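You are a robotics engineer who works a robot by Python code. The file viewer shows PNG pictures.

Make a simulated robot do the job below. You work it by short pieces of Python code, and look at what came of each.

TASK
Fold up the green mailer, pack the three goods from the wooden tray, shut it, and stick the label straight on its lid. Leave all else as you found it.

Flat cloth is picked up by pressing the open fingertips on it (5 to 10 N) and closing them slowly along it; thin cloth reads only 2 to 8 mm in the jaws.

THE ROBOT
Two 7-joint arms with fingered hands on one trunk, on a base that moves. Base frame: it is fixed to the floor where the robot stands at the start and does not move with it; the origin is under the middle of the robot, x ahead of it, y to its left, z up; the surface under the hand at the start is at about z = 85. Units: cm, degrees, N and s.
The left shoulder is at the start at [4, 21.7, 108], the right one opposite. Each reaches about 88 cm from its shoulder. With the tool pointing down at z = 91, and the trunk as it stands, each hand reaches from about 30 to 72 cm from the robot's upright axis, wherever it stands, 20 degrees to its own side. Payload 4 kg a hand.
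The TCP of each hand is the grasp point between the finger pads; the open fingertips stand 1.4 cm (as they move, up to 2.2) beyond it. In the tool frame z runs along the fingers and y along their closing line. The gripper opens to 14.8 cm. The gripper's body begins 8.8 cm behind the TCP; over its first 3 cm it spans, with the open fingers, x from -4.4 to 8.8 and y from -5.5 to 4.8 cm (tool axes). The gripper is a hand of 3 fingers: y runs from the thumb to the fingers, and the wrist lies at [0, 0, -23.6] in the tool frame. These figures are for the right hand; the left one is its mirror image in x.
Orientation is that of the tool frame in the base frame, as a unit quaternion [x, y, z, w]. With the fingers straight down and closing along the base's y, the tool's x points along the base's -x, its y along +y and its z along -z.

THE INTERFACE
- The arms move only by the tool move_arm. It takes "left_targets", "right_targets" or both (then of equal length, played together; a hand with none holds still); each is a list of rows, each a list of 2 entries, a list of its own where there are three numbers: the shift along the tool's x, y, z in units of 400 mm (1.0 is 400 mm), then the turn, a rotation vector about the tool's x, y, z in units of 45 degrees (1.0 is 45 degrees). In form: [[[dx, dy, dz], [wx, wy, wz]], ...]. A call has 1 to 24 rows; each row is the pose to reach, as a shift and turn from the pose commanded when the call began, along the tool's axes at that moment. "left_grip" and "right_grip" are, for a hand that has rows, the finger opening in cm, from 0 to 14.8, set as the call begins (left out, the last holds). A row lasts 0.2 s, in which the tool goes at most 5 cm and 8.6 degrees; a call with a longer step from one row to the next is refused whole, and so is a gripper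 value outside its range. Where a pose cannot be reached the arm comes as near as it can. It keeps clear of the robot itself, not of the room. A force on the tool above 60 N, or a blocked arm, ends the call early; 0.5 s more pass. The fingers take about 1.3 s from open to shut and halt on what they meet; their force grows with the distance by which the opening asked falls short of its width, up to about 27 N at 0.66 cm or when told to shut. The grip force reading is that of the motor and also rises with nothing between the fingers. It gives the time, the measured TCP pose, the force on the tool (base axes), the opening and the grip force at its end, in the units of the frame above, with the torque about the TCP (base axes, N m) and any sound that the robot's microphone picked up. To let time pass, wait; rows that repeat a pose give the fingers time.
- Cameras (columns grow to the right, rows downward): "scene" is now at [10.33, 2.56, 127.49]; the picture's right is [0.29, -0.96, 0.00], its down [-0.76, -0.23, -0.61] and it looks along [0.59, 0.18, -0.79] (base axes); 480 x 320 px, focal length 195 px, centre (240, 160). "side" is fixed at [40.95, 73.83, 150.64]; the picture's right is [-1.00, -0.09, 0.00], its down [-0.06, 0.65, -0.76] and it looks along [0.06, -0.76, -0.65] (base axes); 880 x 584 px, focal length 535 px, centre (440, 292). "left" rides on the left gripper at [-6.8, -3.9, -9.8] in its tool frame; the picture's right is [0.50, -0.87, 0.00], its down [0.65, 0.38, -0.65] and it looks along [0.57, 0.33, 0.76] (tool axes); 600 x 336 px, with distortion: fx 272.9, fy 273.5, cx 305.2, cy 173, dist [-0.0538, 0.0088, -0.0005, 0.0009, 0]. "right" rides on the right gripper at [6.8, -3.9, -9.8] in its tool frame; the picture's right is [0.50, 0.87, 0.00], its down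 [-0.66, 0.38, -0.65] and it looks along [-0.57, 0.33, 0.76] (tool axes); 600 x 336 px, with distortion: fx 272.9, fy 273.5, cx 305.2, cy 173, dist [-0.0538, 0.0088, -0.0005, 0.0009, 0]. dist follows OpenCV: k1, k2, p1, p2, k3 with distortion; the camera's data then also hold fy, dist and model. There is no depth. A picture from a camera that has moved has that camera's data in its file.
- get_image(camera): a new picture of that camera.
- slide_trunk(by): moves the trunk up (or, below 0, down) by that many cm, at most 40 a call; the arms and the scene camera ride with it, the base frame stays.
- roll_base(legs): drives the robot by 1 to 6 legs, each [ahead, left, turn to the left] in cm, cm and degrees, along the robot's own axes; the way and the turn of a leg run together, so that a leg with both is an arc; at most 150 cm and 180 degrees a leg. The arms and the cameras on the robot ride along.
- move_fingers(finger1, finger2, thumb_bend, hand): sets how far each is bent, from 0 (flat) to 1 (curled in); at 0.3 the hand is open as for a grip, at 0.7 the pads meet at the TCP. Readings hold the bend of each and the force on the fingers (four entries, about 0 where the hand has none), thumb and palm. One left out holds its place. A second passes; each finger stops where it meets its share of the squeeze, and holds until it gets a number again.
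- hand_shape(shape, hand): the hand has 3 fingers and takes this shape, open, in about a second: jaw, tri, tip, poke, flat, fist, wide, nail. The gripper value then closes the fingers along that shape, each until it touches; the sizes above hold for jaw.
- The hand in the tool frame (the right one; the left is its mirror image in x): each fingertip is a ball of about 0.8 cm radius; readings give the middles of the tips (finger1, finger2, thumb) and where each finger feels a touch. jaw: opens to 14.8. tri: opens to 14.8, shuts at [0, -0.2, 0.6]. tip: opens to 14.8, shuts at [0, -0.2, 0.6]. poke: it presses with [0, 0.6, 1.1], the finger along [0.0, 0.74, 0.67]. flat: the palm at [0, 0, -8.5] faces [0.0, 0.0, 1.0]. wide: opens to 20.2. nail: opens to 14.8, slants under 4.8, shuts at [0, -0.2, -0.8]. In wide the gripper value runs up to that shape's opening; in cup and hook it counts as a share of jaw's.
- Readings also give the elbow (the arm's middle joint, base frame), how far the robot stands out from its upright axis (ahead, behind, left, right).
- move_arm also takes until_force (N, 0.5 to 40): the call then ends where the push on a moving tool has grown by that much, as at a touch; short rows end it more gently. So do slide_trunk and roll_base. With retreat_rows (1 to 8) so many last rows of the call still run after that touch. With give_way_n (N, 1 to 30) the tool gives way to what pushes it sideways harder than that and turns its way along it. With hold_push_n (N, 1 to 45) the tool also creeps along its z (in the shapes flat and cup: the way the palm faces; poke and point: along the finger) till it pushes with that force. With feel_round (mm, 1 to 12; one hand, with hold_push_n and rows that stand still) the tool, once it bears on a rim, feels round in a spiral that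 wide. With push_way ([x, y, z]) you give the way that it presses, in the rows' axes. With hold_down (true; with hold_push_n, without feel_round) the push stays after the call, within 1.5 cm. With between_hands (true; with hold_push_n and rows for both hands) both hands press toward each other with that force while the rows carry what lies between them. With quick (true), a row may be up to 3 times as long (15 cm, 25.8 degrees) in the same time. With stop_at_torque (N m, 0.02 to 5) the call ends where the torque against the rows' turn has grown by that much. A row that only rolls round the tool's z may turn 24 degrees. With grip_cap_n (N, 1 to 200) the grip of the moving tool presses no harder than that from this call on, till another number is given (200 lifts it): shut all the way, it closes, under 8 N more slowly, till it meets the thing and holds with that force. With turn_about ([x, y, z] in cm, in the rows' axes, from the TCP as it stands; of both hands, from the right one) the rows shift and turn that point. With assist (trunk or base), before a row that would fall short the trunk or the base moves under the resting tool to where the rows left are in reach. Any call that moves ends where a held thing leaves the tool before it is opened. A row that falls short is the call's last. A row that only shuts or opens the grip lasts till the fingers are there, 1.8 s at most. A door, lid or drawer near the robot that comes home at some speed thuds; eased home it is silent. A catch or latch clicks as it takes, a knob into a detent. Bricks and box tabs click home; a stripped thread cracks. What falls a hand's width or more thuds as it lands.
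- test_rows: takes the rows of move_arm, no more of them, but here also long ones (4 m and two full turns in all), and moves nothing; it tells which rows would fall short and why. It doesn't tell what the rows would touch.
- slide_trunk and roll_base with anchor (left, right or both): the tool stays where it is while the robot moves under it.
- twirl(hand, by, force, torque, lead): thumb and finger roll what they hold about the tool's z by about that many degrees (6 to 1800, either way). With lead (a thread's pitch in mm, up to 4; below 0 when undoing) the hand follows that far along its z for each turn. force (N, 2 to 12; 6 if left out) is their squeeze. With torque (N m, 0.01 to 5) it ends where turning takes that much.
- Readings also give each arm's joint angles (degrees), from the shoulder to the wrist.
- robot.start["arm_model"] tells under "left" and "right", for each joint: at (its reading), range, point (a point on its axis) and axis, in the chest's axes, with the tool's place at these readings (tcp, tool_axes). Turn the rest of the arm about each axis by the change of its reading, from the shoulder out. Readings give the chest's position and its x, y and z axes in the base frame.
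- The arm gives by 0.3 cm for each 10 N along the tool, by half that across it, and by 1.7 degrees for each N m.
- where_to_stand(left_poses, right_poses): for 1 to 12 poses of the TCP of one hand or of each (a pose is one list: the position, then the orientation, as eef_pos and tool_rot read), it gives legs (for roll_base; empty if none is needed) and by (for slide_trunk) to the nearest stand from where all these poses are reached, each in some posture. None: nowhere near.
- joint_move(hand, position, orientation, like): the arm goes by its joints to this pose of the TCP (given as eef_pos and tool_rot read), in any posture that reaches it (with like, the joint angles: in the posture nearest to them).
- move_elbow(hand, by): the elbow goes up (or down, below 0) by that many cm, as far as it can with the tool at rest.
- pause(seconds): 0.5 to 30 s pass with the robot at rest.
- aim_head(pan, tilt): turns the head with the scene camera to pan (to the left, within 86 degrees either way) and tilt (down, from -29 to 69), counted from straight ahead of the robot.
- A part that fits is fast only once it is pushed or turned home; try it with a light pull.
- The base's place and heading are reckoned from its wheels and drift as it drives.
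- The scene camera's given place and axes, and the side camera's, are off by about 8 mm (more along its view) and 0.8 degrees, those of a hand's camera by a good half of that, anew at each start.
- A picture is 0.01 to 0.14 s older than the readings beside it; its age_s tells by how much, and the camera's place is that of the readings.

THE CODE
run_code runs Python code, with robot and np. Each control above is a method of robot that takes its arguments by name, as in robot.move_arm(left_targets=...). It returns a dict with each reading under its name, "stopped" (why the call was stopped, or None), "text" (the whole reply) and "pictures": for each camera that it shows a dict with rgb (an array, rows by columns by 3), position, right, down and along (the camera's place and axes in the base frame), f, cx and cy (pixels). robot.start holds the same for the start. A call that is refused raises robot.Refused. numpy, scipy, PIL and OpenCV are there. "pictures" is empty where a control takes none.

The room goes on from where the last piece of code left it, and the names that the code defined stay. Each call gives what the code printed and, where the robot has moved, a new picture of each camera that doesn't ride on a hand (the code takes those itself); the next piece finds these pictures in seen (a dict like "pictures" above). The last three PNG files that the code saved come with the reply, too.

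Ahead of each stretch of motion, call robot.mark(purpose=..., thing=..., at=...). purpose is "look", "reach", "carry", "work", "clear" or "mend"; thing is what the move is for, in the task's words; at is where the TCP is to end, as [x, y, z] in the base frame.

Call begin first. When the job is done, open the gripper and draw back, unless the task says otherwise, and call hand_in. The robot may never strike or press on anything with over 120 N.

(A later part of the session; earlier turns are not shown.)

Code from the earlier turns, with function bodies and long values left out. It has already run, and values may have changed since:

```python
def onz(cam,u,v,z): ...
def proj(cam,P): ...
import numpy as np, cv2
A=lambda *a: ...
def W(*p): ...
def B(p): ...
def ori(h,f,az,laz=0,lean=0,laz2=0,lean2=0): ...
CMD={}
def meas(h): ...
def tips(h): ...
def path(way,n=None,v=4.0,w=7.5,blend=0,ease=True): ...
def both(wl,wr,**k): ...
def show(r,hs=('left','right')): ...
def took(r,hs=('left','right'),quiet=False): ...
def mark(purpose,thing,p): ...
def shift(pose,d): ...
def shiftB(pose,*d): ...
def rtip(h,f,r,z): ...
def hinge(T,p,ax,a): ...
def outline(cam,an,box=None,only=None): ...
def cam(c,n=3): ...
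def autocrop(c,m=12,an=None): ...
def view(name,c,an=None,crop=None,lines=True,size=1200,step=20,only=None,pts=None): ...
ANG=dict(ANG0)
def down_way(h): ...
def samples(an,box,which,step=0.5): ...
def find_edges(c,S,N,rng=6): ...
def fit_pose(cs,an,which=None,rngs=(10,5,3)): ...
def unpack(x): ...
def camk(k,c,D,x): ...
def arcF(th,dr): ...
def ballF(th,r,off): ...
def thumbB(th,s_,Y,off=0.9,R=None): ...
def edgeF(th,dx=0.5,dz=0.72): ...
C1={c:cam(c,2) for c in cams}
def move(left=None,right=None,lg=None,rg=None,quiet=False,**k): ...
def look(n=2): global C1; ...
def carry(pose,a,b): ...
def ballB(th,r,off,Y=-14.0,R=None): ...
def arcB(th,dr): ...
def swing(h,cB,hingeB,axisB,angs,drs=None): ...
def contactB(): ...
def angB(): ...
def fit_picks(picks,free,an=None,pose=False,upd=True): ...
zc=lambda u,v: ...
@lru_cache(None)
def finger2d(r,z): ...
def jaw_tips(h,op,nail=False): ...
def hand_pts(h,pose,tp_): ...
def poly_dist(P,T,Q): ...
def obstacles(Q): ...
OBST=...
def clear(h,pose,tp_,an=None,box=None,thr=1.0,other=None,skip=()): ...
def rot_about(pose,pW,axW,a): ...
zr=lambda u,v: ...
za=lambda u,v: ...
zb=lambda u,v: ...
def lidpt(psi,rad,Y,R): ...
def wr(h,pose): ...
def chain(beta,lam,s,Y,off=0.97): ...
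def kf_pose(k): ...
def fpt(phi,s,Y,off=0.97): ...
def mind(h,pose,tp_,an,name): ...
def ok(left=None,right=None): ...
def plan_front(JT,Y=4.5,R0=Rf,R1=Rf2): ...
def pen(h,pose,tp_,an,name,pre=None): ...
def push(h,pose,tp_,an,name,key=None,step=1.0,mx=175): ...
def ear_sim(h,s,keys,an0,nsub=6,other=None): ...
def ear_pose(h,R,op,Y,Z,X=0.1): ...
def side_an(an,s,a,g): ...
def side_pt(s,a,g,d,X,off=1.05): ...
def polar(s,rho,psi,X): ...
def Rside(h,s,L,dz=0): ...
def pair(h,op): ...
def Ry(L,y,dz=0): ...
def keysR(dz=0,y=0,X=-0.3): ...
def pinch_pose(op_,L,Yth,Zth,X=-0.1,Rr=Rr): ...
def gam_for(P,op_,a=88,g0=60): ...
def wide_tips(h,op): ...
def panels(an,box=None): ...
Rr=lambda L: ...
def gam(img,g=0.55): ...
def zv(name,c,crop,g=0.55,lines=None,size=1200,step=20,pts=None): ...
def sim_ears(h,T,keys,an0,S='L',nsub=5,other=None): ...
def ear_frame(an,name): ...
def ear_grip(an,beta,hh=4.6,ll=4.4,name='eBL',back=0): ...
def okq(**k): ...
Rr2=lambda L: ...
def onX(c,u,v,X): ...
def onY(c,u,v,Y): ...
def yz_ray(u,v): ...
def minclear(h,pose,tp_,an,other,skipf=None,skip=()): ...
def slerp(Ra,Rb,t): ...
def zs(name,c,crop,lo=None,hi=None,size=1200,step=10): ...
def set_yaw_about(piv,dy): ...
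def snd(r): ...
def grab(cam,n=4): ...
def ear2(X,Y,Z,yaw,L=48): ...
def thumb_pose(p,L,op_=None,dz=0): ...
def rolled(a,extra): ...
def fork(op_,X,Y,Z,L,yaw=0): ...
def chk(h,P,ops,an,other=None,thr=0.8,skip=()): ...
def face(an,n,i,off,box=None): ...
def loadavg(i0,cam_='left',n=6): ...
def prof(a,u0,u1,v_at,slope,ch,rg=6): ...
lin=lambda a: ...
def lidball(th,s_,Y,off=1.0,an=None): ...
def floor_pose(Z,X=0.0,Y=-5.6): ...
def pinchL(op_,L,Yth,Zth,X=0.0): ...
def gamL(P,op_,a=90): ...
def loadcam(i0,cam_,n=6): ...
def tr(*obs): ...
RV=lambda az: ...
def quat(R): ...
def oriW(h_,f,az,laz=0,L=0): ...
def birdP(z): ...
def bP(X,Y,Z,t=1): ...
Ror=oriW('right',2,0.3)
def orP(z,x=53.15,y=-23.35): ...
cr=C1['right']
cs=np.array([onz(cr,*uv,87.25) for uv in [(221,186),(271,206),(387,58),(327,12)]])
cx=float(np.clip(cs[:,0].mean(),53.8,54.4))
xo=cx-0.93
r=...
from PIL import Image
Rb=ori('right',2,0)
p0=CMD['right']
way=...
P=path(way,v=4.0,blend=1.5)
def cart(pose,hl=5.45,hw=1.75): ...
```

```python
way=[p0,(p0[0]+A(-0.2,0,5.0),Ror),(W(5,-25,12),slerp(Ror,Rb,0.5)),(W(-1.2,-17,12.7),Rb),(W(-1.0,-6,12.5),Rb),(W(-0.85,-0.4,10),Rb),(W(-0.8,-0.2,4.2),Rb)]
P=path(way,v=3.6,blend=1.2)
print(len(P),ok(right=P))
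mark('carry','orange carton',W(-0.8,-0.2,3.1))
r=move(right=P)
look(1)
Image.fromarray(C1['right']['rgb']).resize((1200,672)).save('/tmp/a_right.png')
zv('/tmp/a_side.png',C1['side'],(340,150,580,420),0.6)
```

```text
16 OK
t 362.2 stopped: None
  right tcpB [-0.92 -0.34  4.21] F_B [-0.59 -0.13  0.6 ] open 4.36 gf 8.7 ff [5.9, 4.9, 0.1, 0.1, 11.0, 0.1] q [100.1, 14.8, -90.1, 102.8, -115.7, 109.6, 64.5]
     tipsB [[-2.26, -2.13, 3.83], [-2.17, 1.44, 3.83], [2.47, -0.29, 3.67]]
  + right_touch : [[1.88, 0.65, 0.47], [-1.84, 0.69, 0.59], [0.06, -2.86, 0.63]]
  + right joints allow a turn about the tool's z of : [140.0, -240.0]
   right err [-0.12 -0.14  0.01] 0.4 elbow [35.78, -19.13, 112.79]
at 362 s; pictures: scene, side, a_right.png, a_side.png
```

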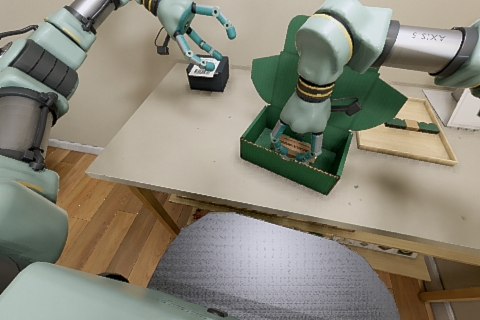

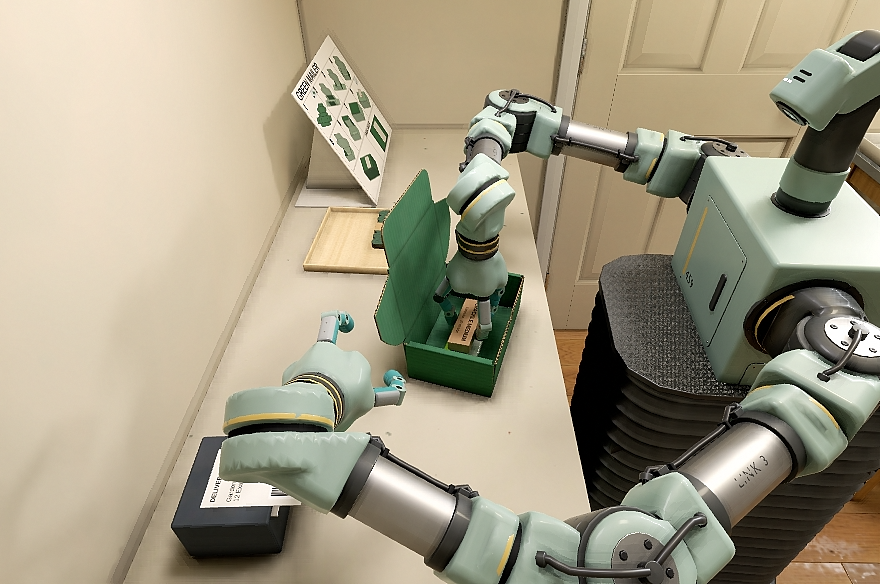

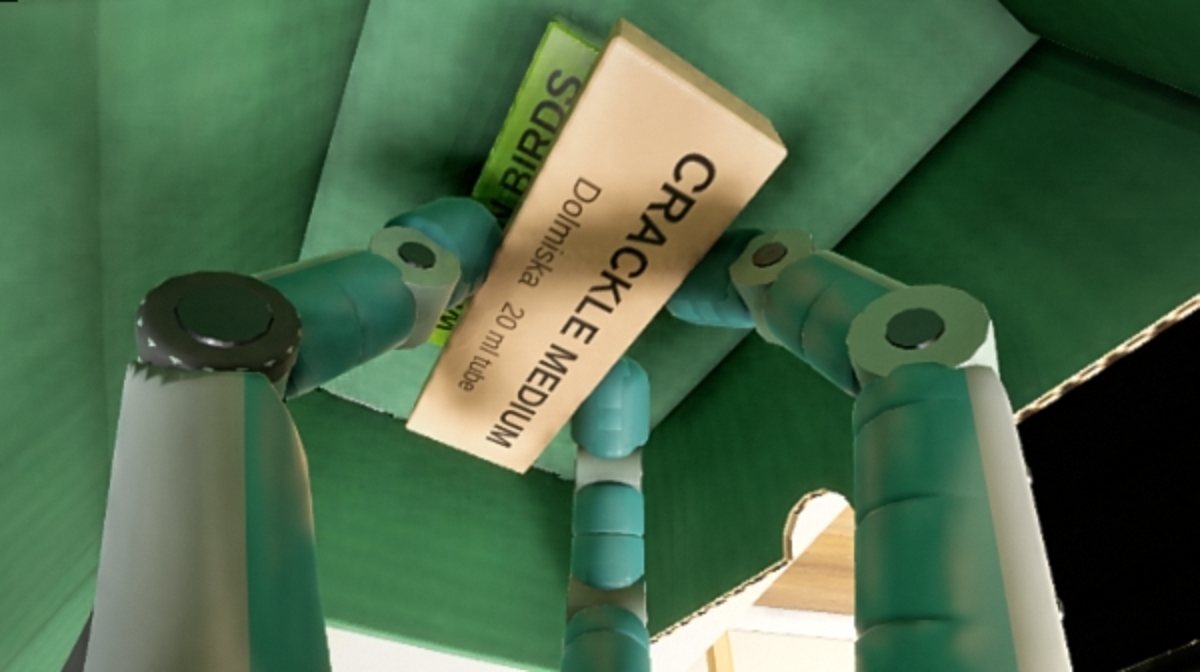

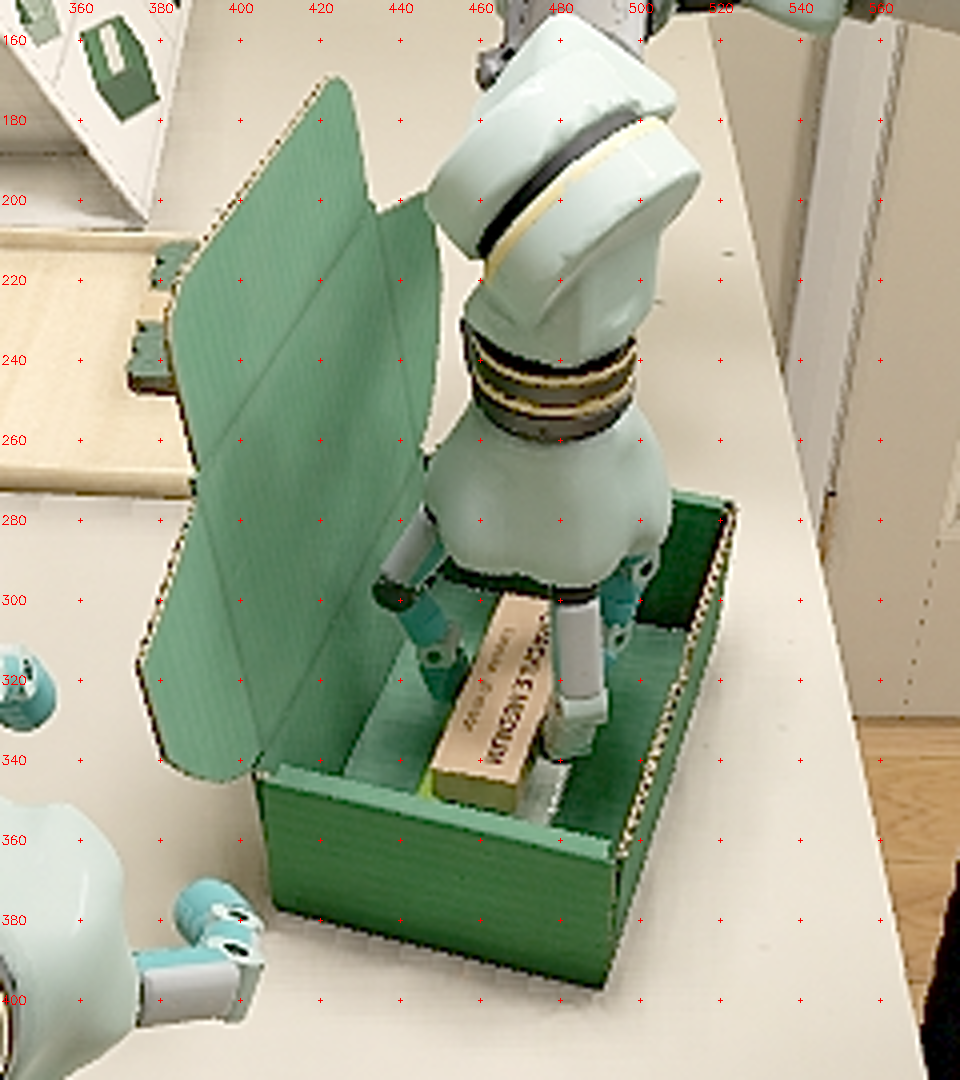

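```python
P=[(W(-0.75,-0.15,z),Rb) for z in (3.7,3.3,3.0,2.75,2.5)]
r=move(right=P,until_force=2.0)
look(3)
zv('/tmp/a_scene.png',C1['scene'],(350,85,470,175),0.8,step=10)
```

```text
t 363.7 stopped: stopped in row 5 (right hand): the force on the tool changed by as much as was asked; the commanded pose now lies on the row's line, as far along as the tool got
  right tcpB [-0.77 -0.2   3.2 ] F_B [-0.74 -0.37  0.4 ] open 4.4 gf 8.5 ff [6.4, 5.8, 0.0, 0.0, 11.7, 0.0] q [99.1, 14.7, -90.6, 102.9, -116.5, 108.8, 65.1]
     tipsB [[-2.02, -2.07, 2.73], [-2.01, 1.57, 2.81], [2.63, -0.16, 2.67]]
  + right_touch : [[1.92, 0.68, 0.43], [-1.82, 0.76, 0.59], [-0.07, -2.79, 0.58]]
  + right joints allow a turn about the tool's z of : [140.0, -240.0]
  + stopped in row 5 (right hand) : the force on the tool changed by as much as was asked; the commanded pose now lies on the row's line, as far along as the tool got
   right err [-0.02 -0.05  0.7 ] 0.3 elbow [36.23, -18.78, 111.83]
at 364 s; pictures: scene, side, a_scene.png
```

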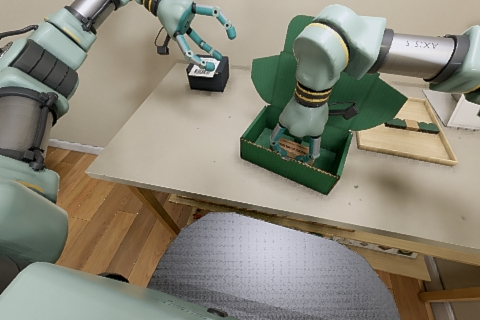

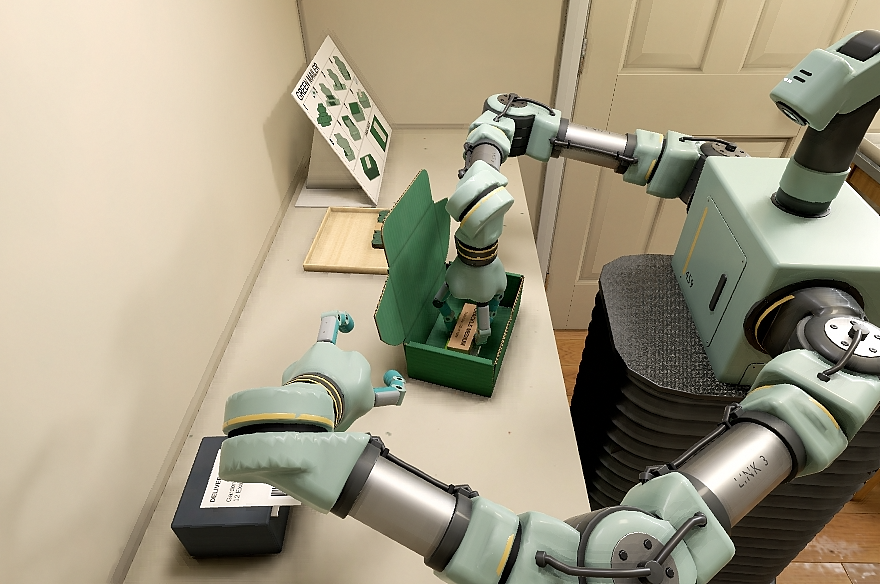

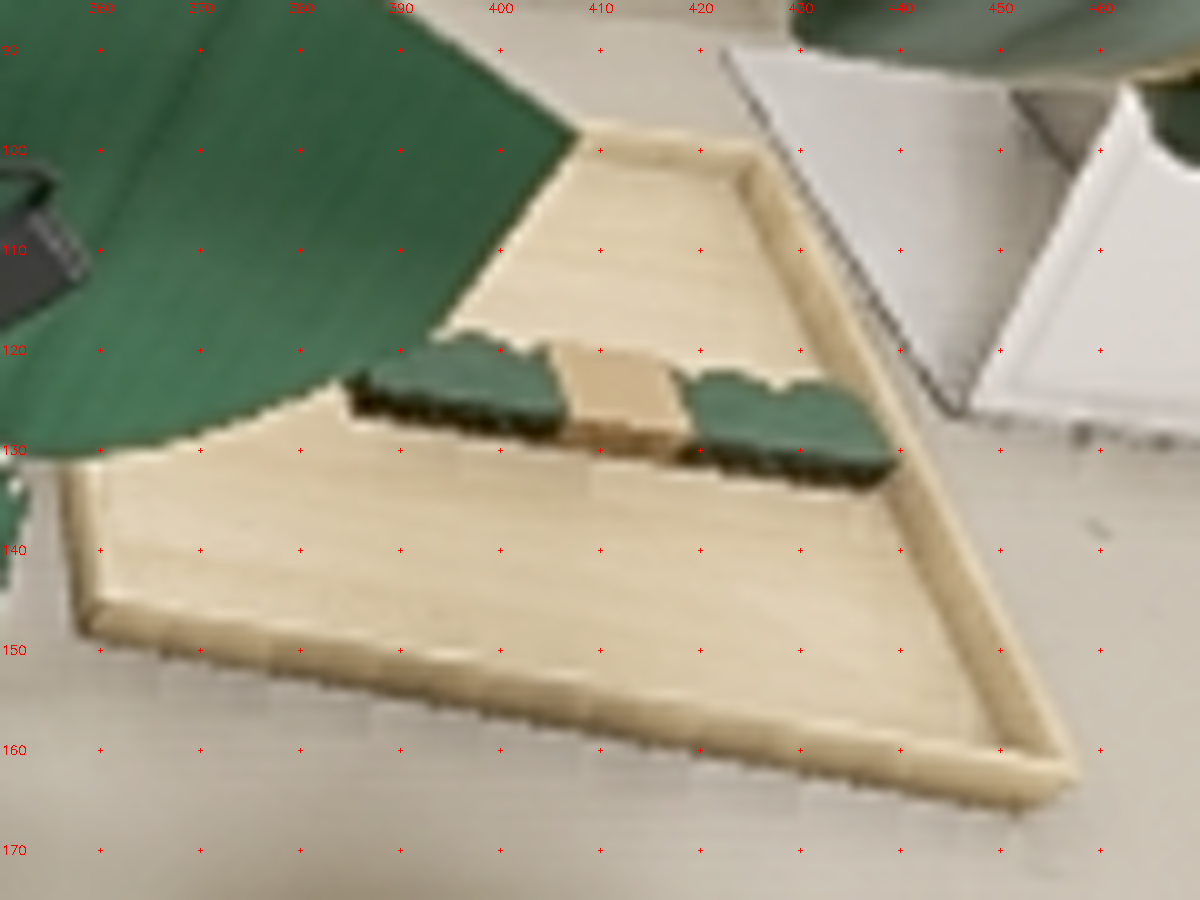

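```python
Rh=oriW('right',2,2.0)
def heP(z,x=60.45,y=-22.2): return (A(x,y,z),Rh)
p0=CMD['right']
pre=[(p0[0]+A(0,0,0.05),Rb),(p0[0]+A(0,0,0.1),Rb),(p0[0]+A(0,0,0.3),Rb)]
way=[pre[-1],(W(-1.2,-0.4,9.0),Rb),(W(-1.3,-5,11.2),Rb),(W(-1.3,-16,11.2),Rb),(W(6,-24,10.5),slerp(Rb,Rh,0.5)),heP(92.5,59.5,-22.6),heP(90.0)]
P=pre+path(way,v=4.2,blend=1.3)
print(len(P),ok(right=P))
chk('right',P,[6.6]*len(P),ANG,thr=1.2)
```

```text
17 OK
0 [-0.8 -0.2  3.2] 6.6 wr 46.2 f2_mid/Bk 0.7 f2_mid/lid 0.7
1 [-0.8 -0.2  3.3] 6.6 wr 46.2 f2_mid/Bk 0.7 f2_mid/lid 0.7
2 [-0.8 -0.2  3.5] 6.6 wr 46.3 f2_mid/lid 0.8 f2_mid/Bk 0.8
3 [-0.9 -0.3  5.7] 6.6 wr 46.4 
4 [-1.2 -1.3  9.4] 6.6 wr 46.3 
5 [-1.3 -5.  11.1] 6.6 wr 44.5 
6 [-1.3 -9.1 11.2] 6.6 wr 42.4 
7 [ -1.3 -13.2  11.2] 6.6 wr 40.6 
8 [ -0.4 -17.   11.1] 6.6 wr 39.9 
9 [  2.4 -20.   10.8] 6.6 wr 41.5 
10 [  5.1 -23.   10.6] 6.6 wr 43.4 
11 [  8.7 -24.4  10.1] 6.6 wr 46.5 
12 [ 12.7 -25.1   9.4] 6.6 wr 50.1 
13 [ 16.7 -25.7   8.8] 6.6 wr 53.7 
14 [ 20.6 -26.3   8.1] 6.6 wr 57.4 
15 [ 24.4 -26.8   7. ] 6.6 wr 61.0 cam/card 1.1
16 [ 25.2 -26.3   5. ] 6.6 wr 61.5
at 364 s; pictures: scene, side
```

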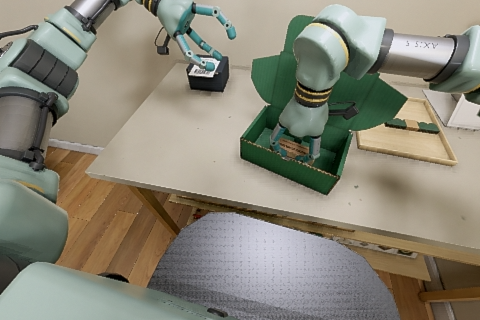

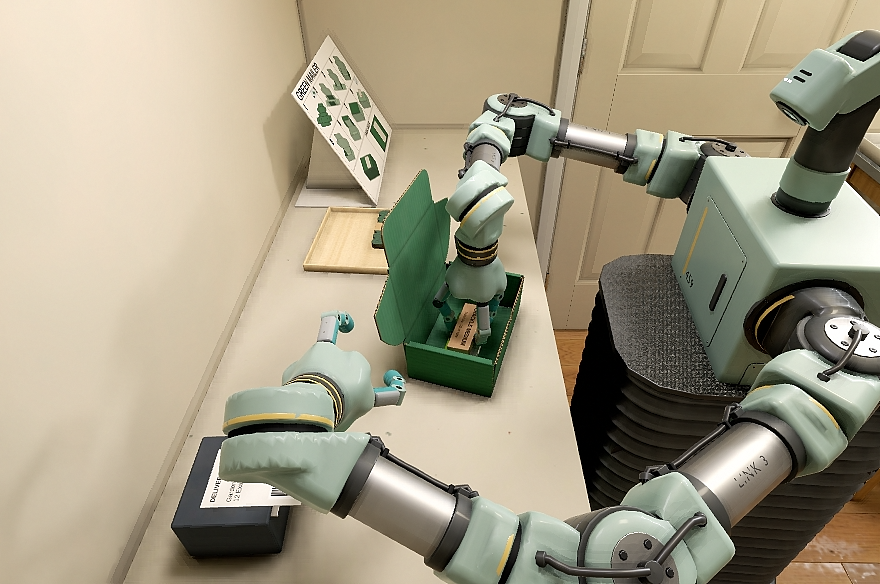

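```python
mark('clear','orange carton',W(-1.3,-5,11.2))
r=move(right=P[:6],rg=6.6,quiet=True) if False else None
way=[pre[-1],(W(-1.2,-0.4,9.0),Rb),(W(-1.3,-5,11.2),Rb),(W(-1.3,-16,11.2),Rb),(W(6,-24,10.5),slerp(Rb,Rh,0.5)),heP(92.3,59.0,-22.2),heP(90.0)]
P=pre+path(way,v=4.2,blend=1.3)
r=move(right=pre[:2],rg=6.6,quiet=True)
mark('reach','hedge (third good)',heP(87.25)[0])
r=move(right=P[2:])
look(2)
Image.fromarray(C1['right']['rgb']).resize((1200,672)).save('/tmp/a_right.png')
zv('/tmp/a_side.png',C1['side'],(340,150,580,420),0.6)
```

```text
t 368.3 stopped: None
  right tcpB [ 25.2  -26.47   4.66] F_B [ 0.26 -0.25 -0.6 ] open 6.59 gf 0.1 ff [0.1, 0.1, 0.1, 0.0, 0.1, 0.0] q [103.3, 30.5, -105.7, 51.0, -110.6, 109.5, -18.5]
     tipsB [[24.19, -30.36, 4.14], [22.43, -23.56, 4.11], [29.2, -25.5, 4.11]]
  + right joints allow a turn about the tool's z of : [200.0, -150.0]
   right err [-0.04 -0.12 -0.34] 0.4 elbow [32.48, -28.81, 112.57]
at 368 s; pictures: scene, side, a_right.png, a_side.png
```

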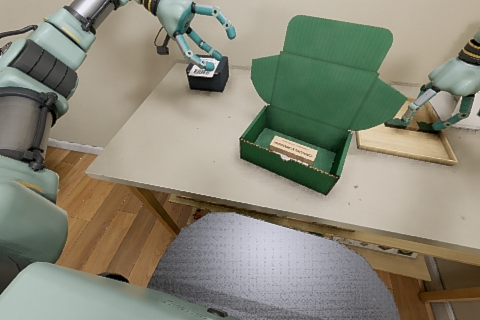

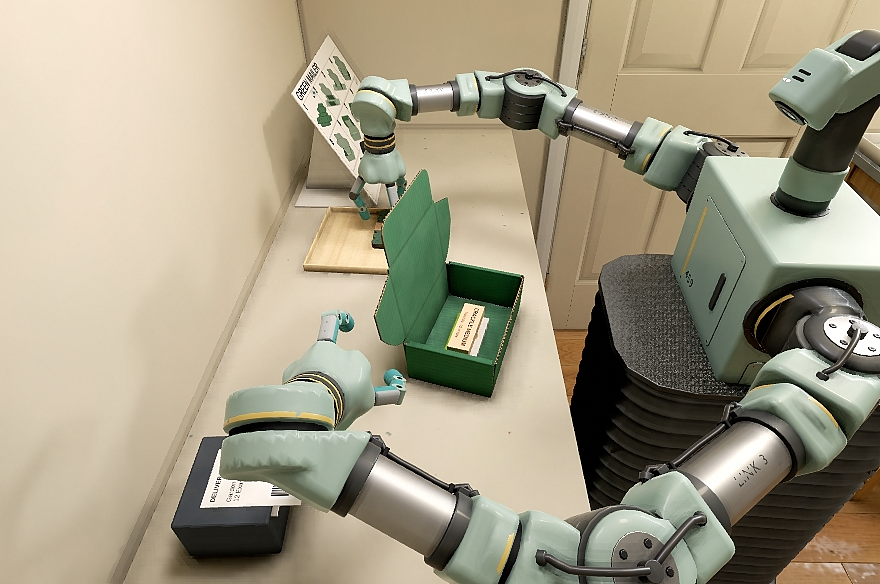

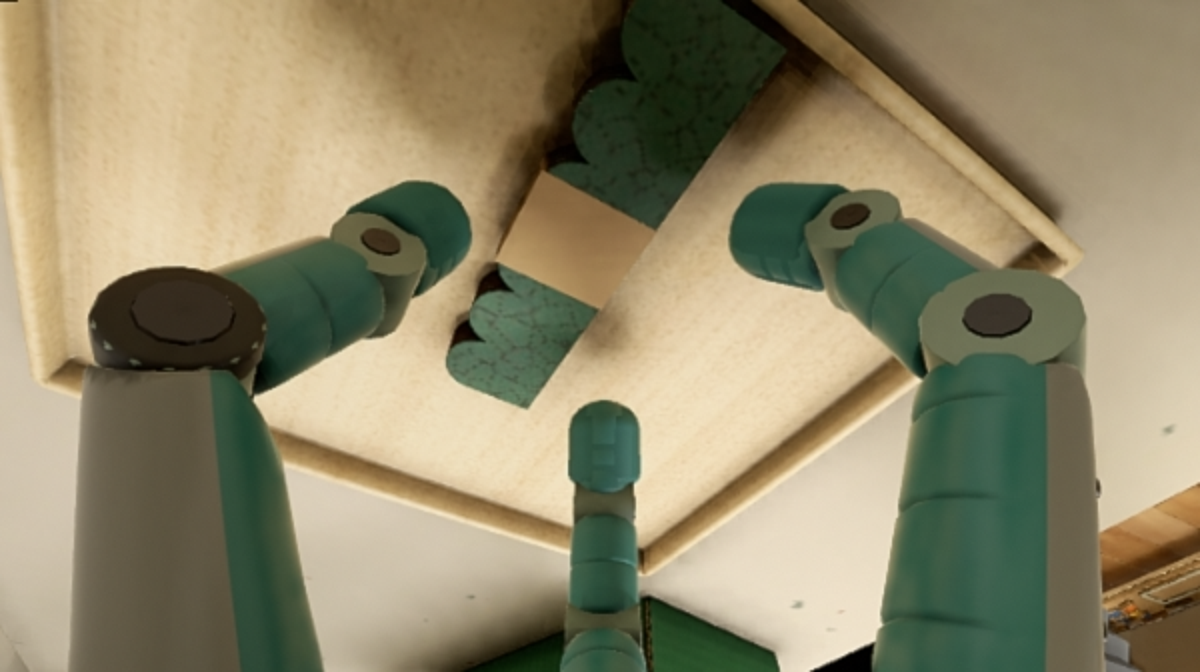

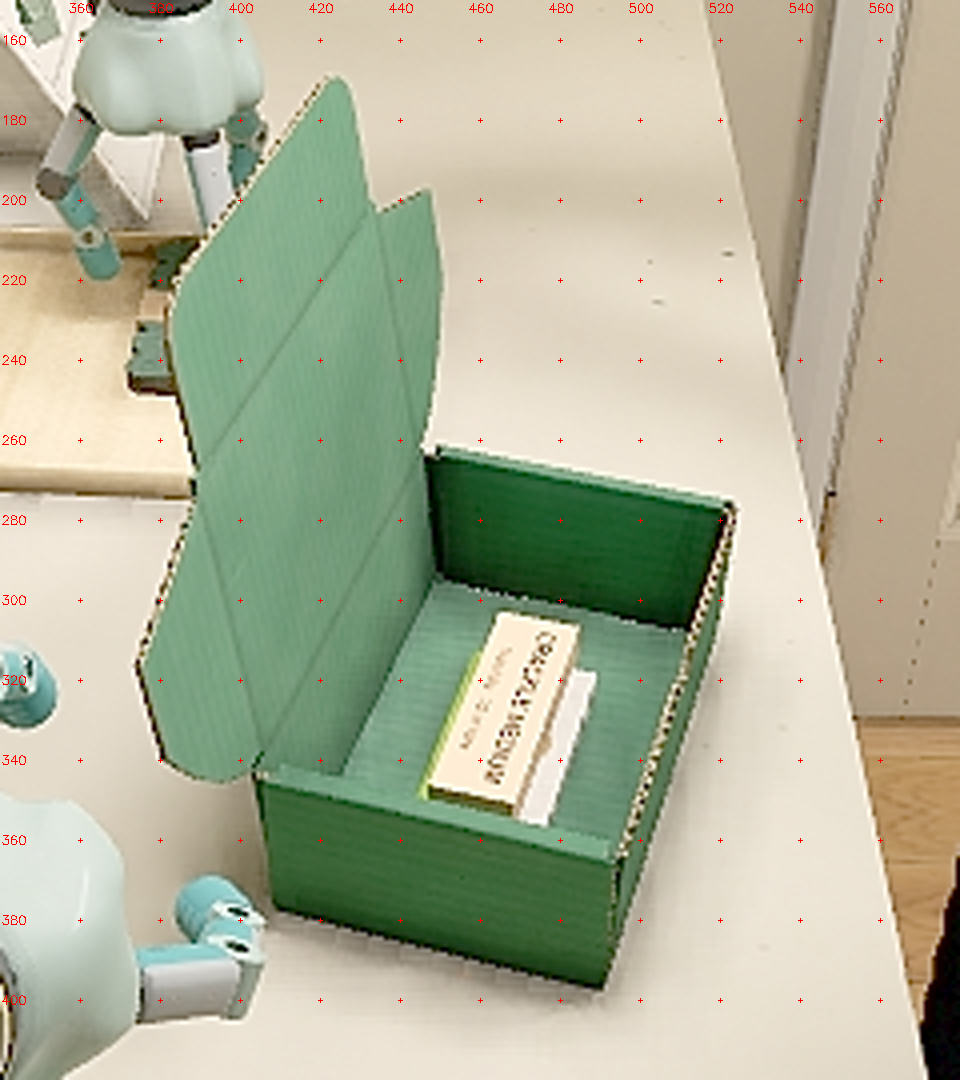

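```python
c=C1['right']
for n,(u,v) in dict(bandFR=(543,170),bandNR=(657,230),bandNL=(598,310),bandFL=(497,262),endNR=(786,48),endNL=(527,408)).items():
    print(n,onz(c,u/2,v/2,86.75).round(2))
print(meas('right')[0],tips('right'))
c=C1['side']
for n,(u,v) in dict(a=(340+498/4,150+613/4),b=(340+580/4,150+624/4),c=(340+519/4,150+797/4),d=(340+428/4,150+783/4)).items():
    print(n,B(onz(c,u,v,88.05)).round(2))
```

```text
bandFR [ 63.14 -23.55  86.75]
bandNR [ 59.84 -23.68  86.75]
bandNL [ 59.79 -20.61  86.75]
bandFL [ 62.99 -20.54  86.75]
endNR [ 60.04 -28.72  86.75]
endNL [ 59.66 -15.68  86.75]
[ 60.38 -22.31  89.66] [[ 58.56 -25.9   89.14]
 [ 58.29 -18.88  89.11]
 [ 64.49 -22.23  89.11]]
a [ 2.19 -5.72  3.05]
b [-1.45 -6.06  3.05]
c [-1.55  4.87  3.05]
d [2.18 5.19 3.05]
at 368 s; pictures: none, as the robot has not moved
```

```python
OBST.pop('hedge',None)
P=[heP(88.7,60.65,-22.0),heP(87.9,60.7,-22.0),heP(87.55,60.7,-22.0)]
r=move(right=P)
print(meas('right')[0],tips('right'))
```

```text
t 370.1 stopped: None
  right tcpB [ 25.48 -25.83   2.65] F_B [0.3  0.48 0.  ] open 6.59 gf 0.1 ff [0.0, 0.0, 0.1, 0.1, 0.0, 0.1] q [101.0, 30.1, -105.1, 50.8, -110.6, 107.2, -17.4]
     tipsB [[24.51, -29.73, 2.14], [22.68, -22.95, 2.1], [29.47, -24.84, 2.09]]
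  + right joints allow a turn about the tool's z of : [210.0, -150.0]
   right err [0.03 0.26 0.1 ] 0.4 elbow [33.04, -28.32, 111.65]
[ 60.79 -21.75  87.65] [[ 59.   -25.35  87.14]
 [ 58.67 -18.34  87.1 ]
 [ 64.9  -21.63  87.09]]
at 370 s; pictures: scene, side
```

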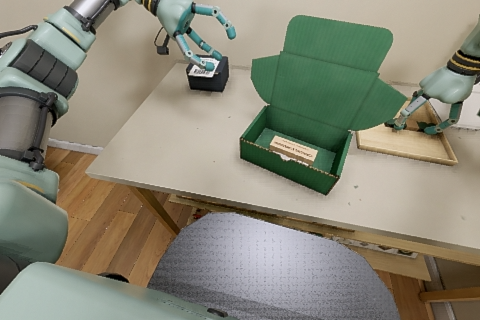

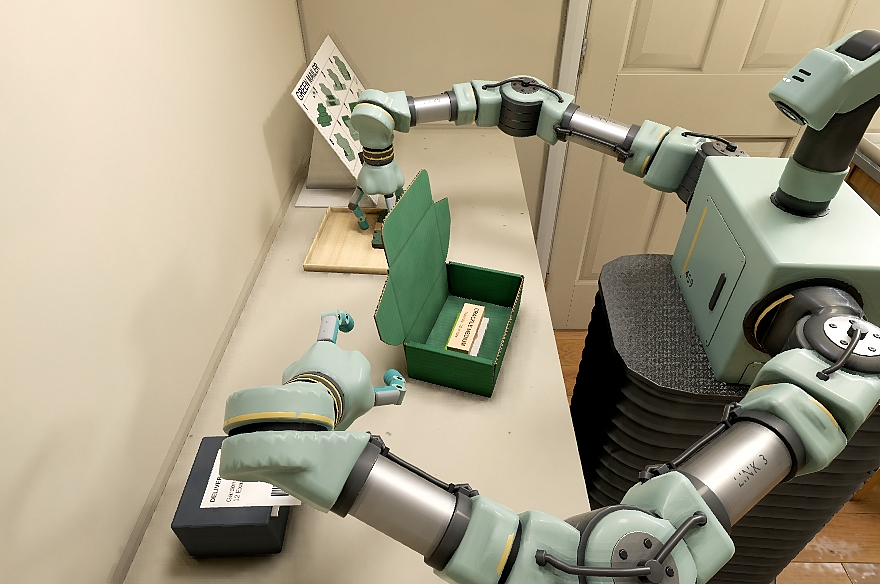

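```python
r=move(right=[heP(87.1,60.62,-22.25)],quiet=True)
print(meas('right')[0],tips('right'),r['text'][:0])
tz=np.array(tips('right'))[:,2]
if tz.max()<86.78:
    r=move(right=[CMD['right']],rg=0,grip_cap_n=9)
    print(meas('right')[0],tips('right'))
look(1)
Image.fromarray(C1['right']['rgb']).resize((1200,672)).save('/tmp/a_right.png')
```

```text
[ 60.58 -22.33  87.18] [[ 58.77 -25.93  86.69]
 [ 58.48 -18.91  86.59]
 [ 64.69 -22.24  86.64]] 
t 372.3 stopped: None
  right tcpB [ 25.39 -26.44   2.18] F_B [ 0.2   0.04 -0.5 ] open 4.15 gf 9.3 ff [1.3, 2.1, 0.0, 0.0, 3.5, 0.0] q [100.6, 30.7, -105.2, 51.6, -111.0, 106.5, -16.5]
     tipsB [[24.56, -29.17, 1.72], [23.6, -24.69, 1.63], [28.4, -25.7, 1.59]]
  + left_mean force : [-0.08, 0.03, 0.12]
  + right_mean force : [-0.34, 0.14, 0.01]
  + right_touch : [[2.39, 0.87, 0.46], [-1.99, 0.67, 0.53], [-0.02, -2.5, 0.52]]
  + right joints allow a turn about the tool's z of : [200.0, -150.0]
   right err [-0.03 -0.09  0.08] 0.3 elbow [32.79, -28.35, 111.39]
[ 60.57 -22.33  87.18] [[ 59.17 -24.81  86.72]
 [ 59.2  -20.23  86.63]
 [ 63.67 -22.25  86.59]]
at 372 s; pictures: scene, side, a_right.png
```

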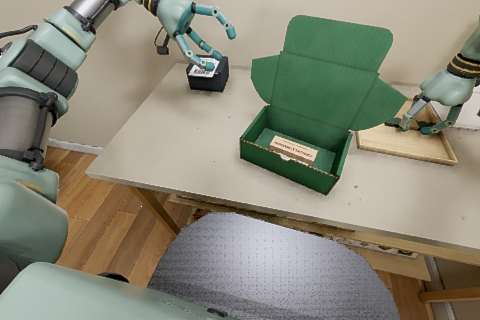

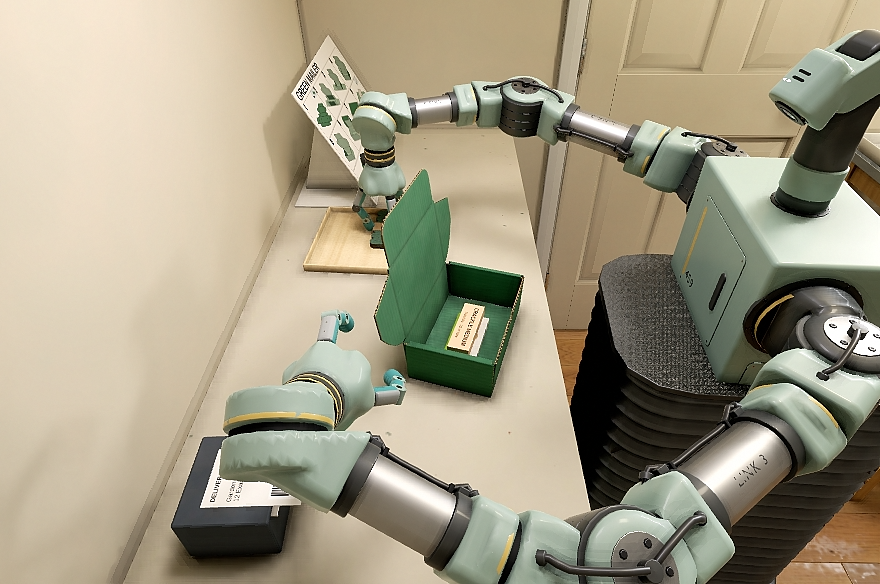

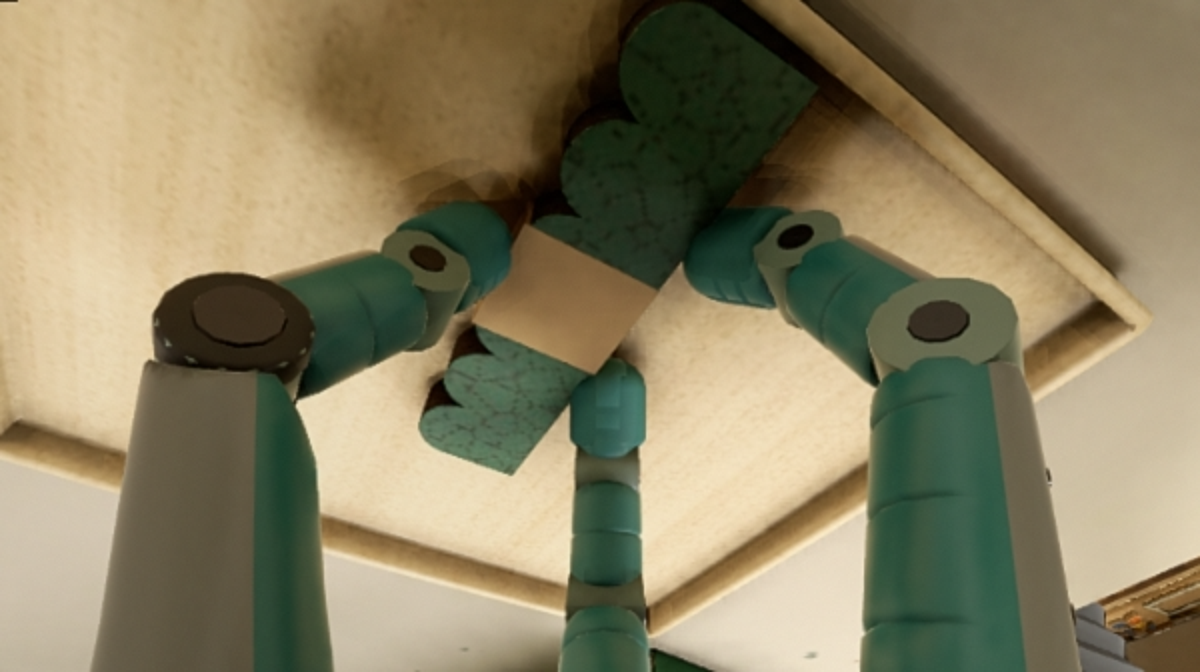

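```python
p0=CMD['right']
way=[p0,(p0[0]+A(-0.2,0.3,1.2),Rh),(p0[0]+A(-1.0,0.3,5.0),Rh),(W(6,-25.5,12),slerp(Rh,Rb,0.5)),(W(-1.0,-18,12.7),Rb),(W(-0.8,-6,12.5),Rb),(W(-0.6,-0.4,10.3),Rb),(W(-0.5,-0.2,5.6),Rb)]
P=[(p0[0]+A(-0.1,0.2,0.7),Rh)]+path(way[1:],v=3.6,blend=1.2)
print(len(P),ok(right=P))
for p in P: 
    C=np.array(cart(p,6.6,1.65)); print(C.min(0).round(1),C.max(0).round(1),clear('right',p,wide_tips('right',4.2),ANG,thr=1.0))
```

```text
18 OK
[ 22.9 -32.8   1. ] [ 29.3 -19.2   1. ] f0_tip/tray 0.8 f1_tip/tray 0.8 f2_tip/tray 0.8
[ 22.4 -32.8   3.3] [ 28.8 -19.2   3.3] 
[ 20.4 -32.8   5.7] [ 26.8 -19.2   5.7] 
[ 17.3 -32.7   6.6] [ 23.3 -19.1   6.6] 
[ 14.1 -32.6   7.5] [ 19.9 -19.    7.5] 
[ 10.9 -32.4   8.4] [ 16.4 -18.9   8.4] 
[  7.8 -32.3   9.3] [ 13.  -18.8   9.3] 
[  4.6 -32.   10.1] [  9.6 -18.5  10.1] 
[  2.4 -29.7  10.4] [  6.8 -16.3  10.4] 
[  0.3 -27.2  10.7] [  4.2 -13.9  10.7] 
[ -1.6 -24.6  10.9] [  1.8 -11.4  10.9] 
[ -1.7 -21.2  10.8] [ 1.6 -8.  10.8] 
[ -1.7 -17.7  10.8] [ 1.6 -4.5 10.8] 
[ -1.6 -14.3  10.7] [ 1.7 -1.1 10.7] 
[ -1.5 -11.   10.1] [ 1.8  2.2 10.1] 
[-1.4 -7.8  8.8] [1.9 5.4 8.8] 
[-1.3 -6.9  5.7] [2.  6.3 5.7] 
[-1.3 -6.8  3.8] [2.  6.4 3.8]
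at 372 s; pictures: scene, side
```

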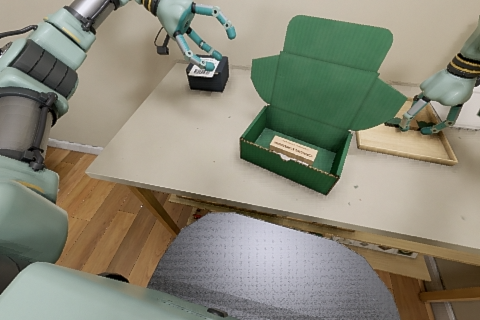

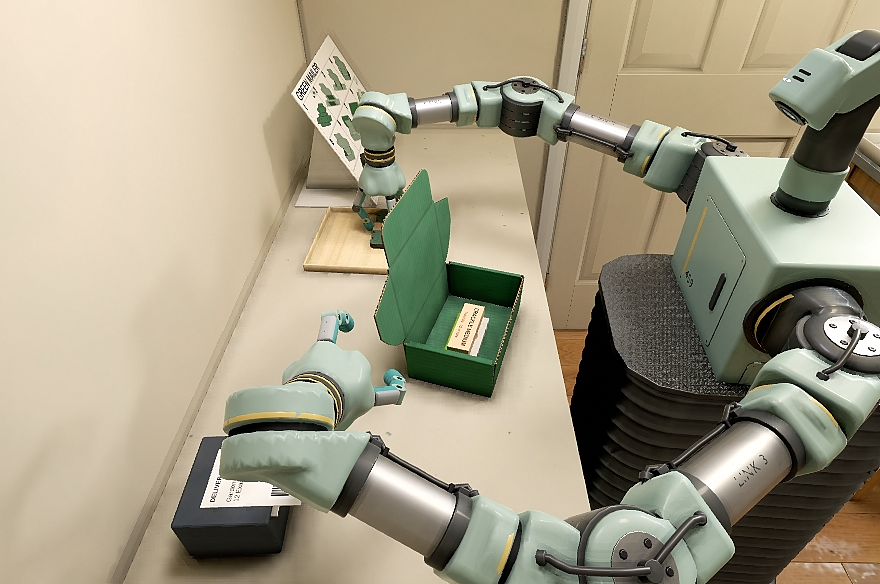

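```python
mark('carry','hedge (third good)',W(-0.5,-0.2,4.7))
r=move(right=P)
look(1)
Image.fromarray(C1['right']['rgb']).resize((1200,672)).save('/tmp/a_right.png')
zv('/tmp/a_side.png',C1['side'],(340,150,580,420),0.6)
```

```text
t 377.5 stopped: None
  right tcpB [-0.64 -0.36  5.47] F_B [ 0.51  0.01 -1.  ] open 3.86 gf 8.8 ff [4.0, 4.7, 0.1, 0.0, 8.7, 0.0] q [102.4, 14.8, -90.8, 101.6, -113.3, 109.3, 63.5]
     tipsB [[-1.95, -1.93, 5.18], [-1.87, 0.93, 5.09], [2.35, -0.3, 4.93]]
  + right_touch : [[1.67, 0.65, 0.42], [-1.3, 0.67, 0.49], [-0.01, -2.48, 0.58]]
  + right joints allow a turn about the tool's z of : [140.0, -240.0]
   right err [-0.14 -0.16 -0.13] 0.3 elbow [35.35, -18.95, 114.18]
at 377 s; pictures: scene, side, a_right.png, a_side.png
```

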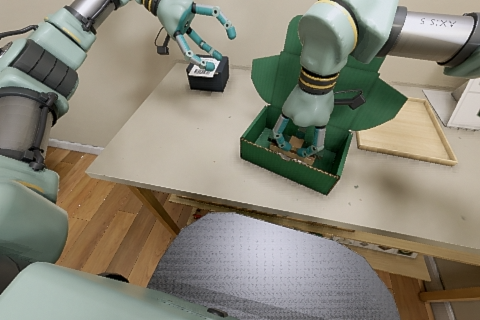

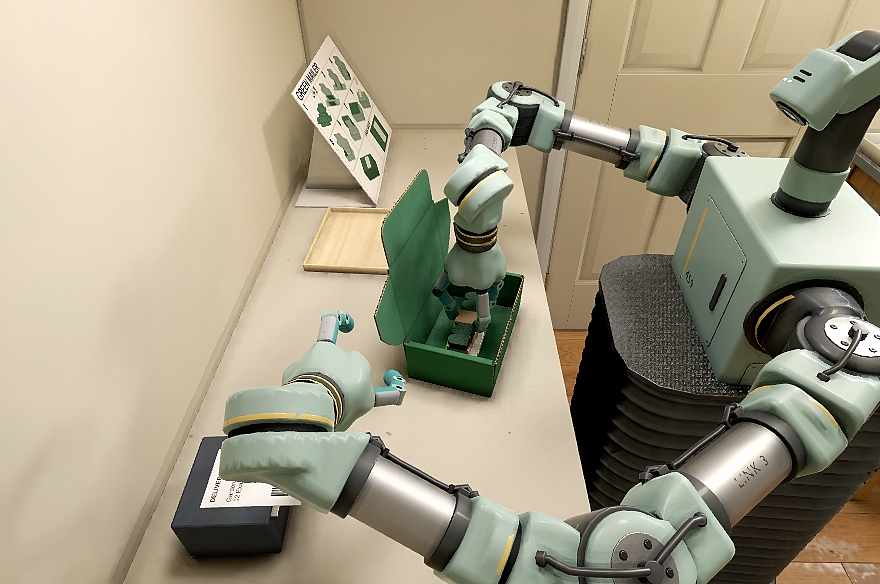

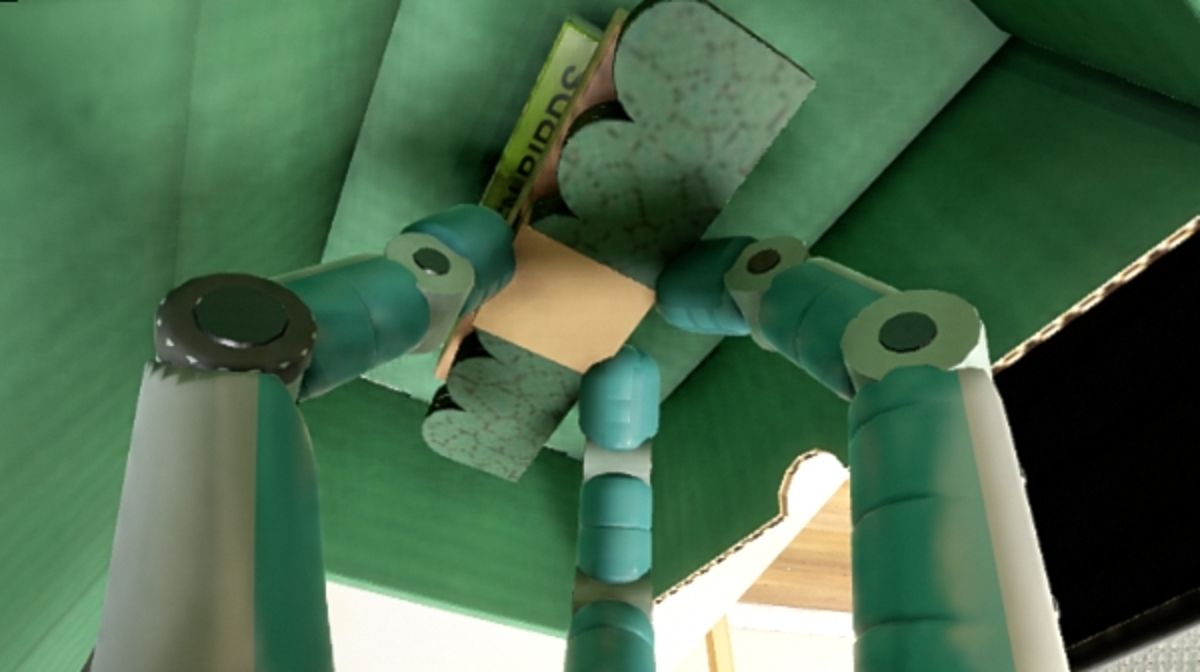

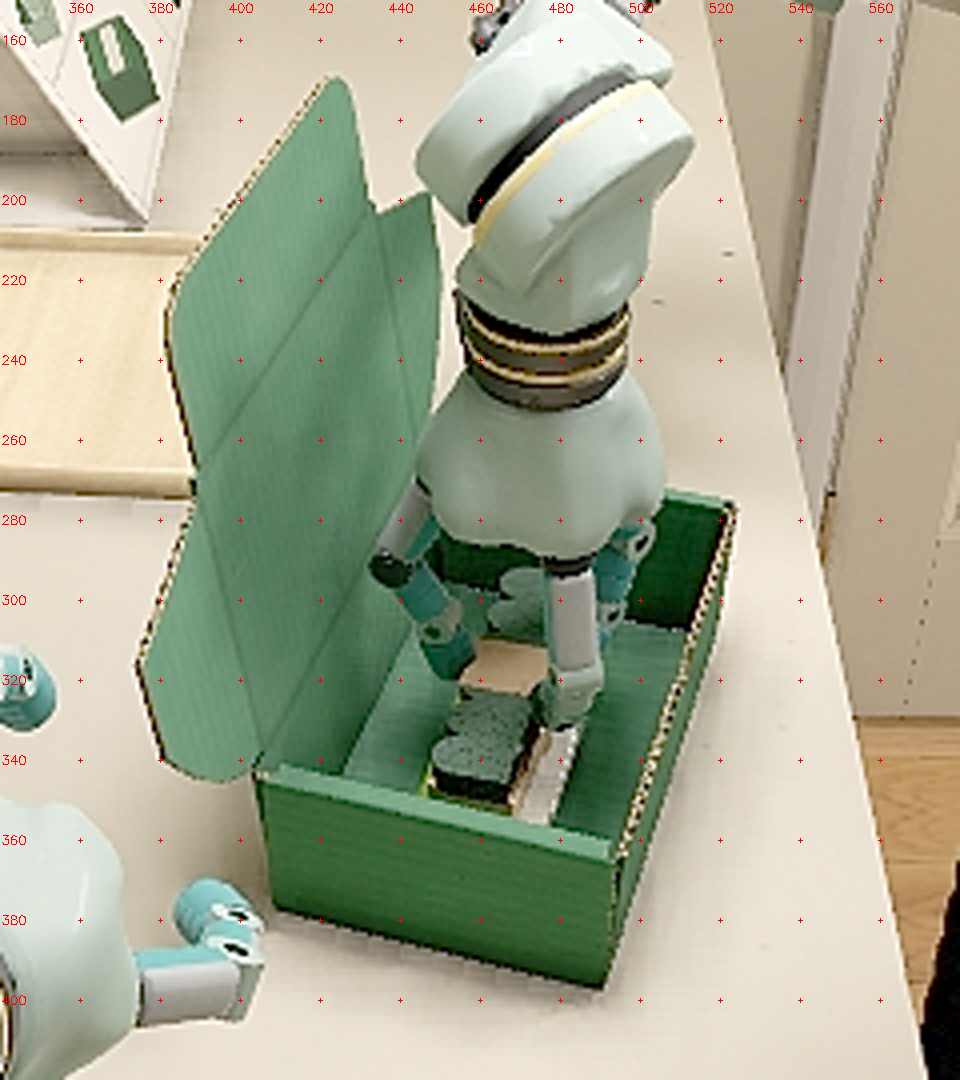

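```python
P=[(W(-0.4,-0.15,z),Rb) for z in (5.2,4.9,4.65,4.4,4.15)]
r=move(right=P,until_force=2.0)
look(1)
Image.fromarray(C1['right']['rgb']).resize((1200,672)).save('/tmp/a_right.png')
```

```text
t 378.8 stopped: stopped in row 4 (right hand): the force on the tool changed by as much as was asked; the commanded pose now lies on the row's line, as far along as the tool got
  right tcpB [-0.49 -0.37  4.8 ] F_B [ 0.48 -0.3   0.6 ] open 3.87 gf 8.4 ff [4.3, 5.7, 0.0, 0.0, 10.0, 0.0] q [101.8, 14.7, -91.2, 101.6, -113.8, 108.7, 63.7]
     tipsB [[-1.8, -1.95, 4.51], [-1.72, 0.91, 4.41], [2.5, -0.32, 4.26]]
  + right_touch : [[1.62, 0.75, 0.31], [-1.25, 0.62, 0.46], [0.03, -2.5, 0.63]]
  + right joints allow a turn about the tool's z of : [140.0, -240.0]
  + stopped in row 4 (right hand) : the force on the tool changed by as much as was asked; the commanded pose now lies on the row's line, as far along as the tool got
   right err [-0.09 -0.22  0.65] 0.3 elbow [35.77, -19.04, 113.39]
at 379 s; pictures: scene, side, a_right.png
```

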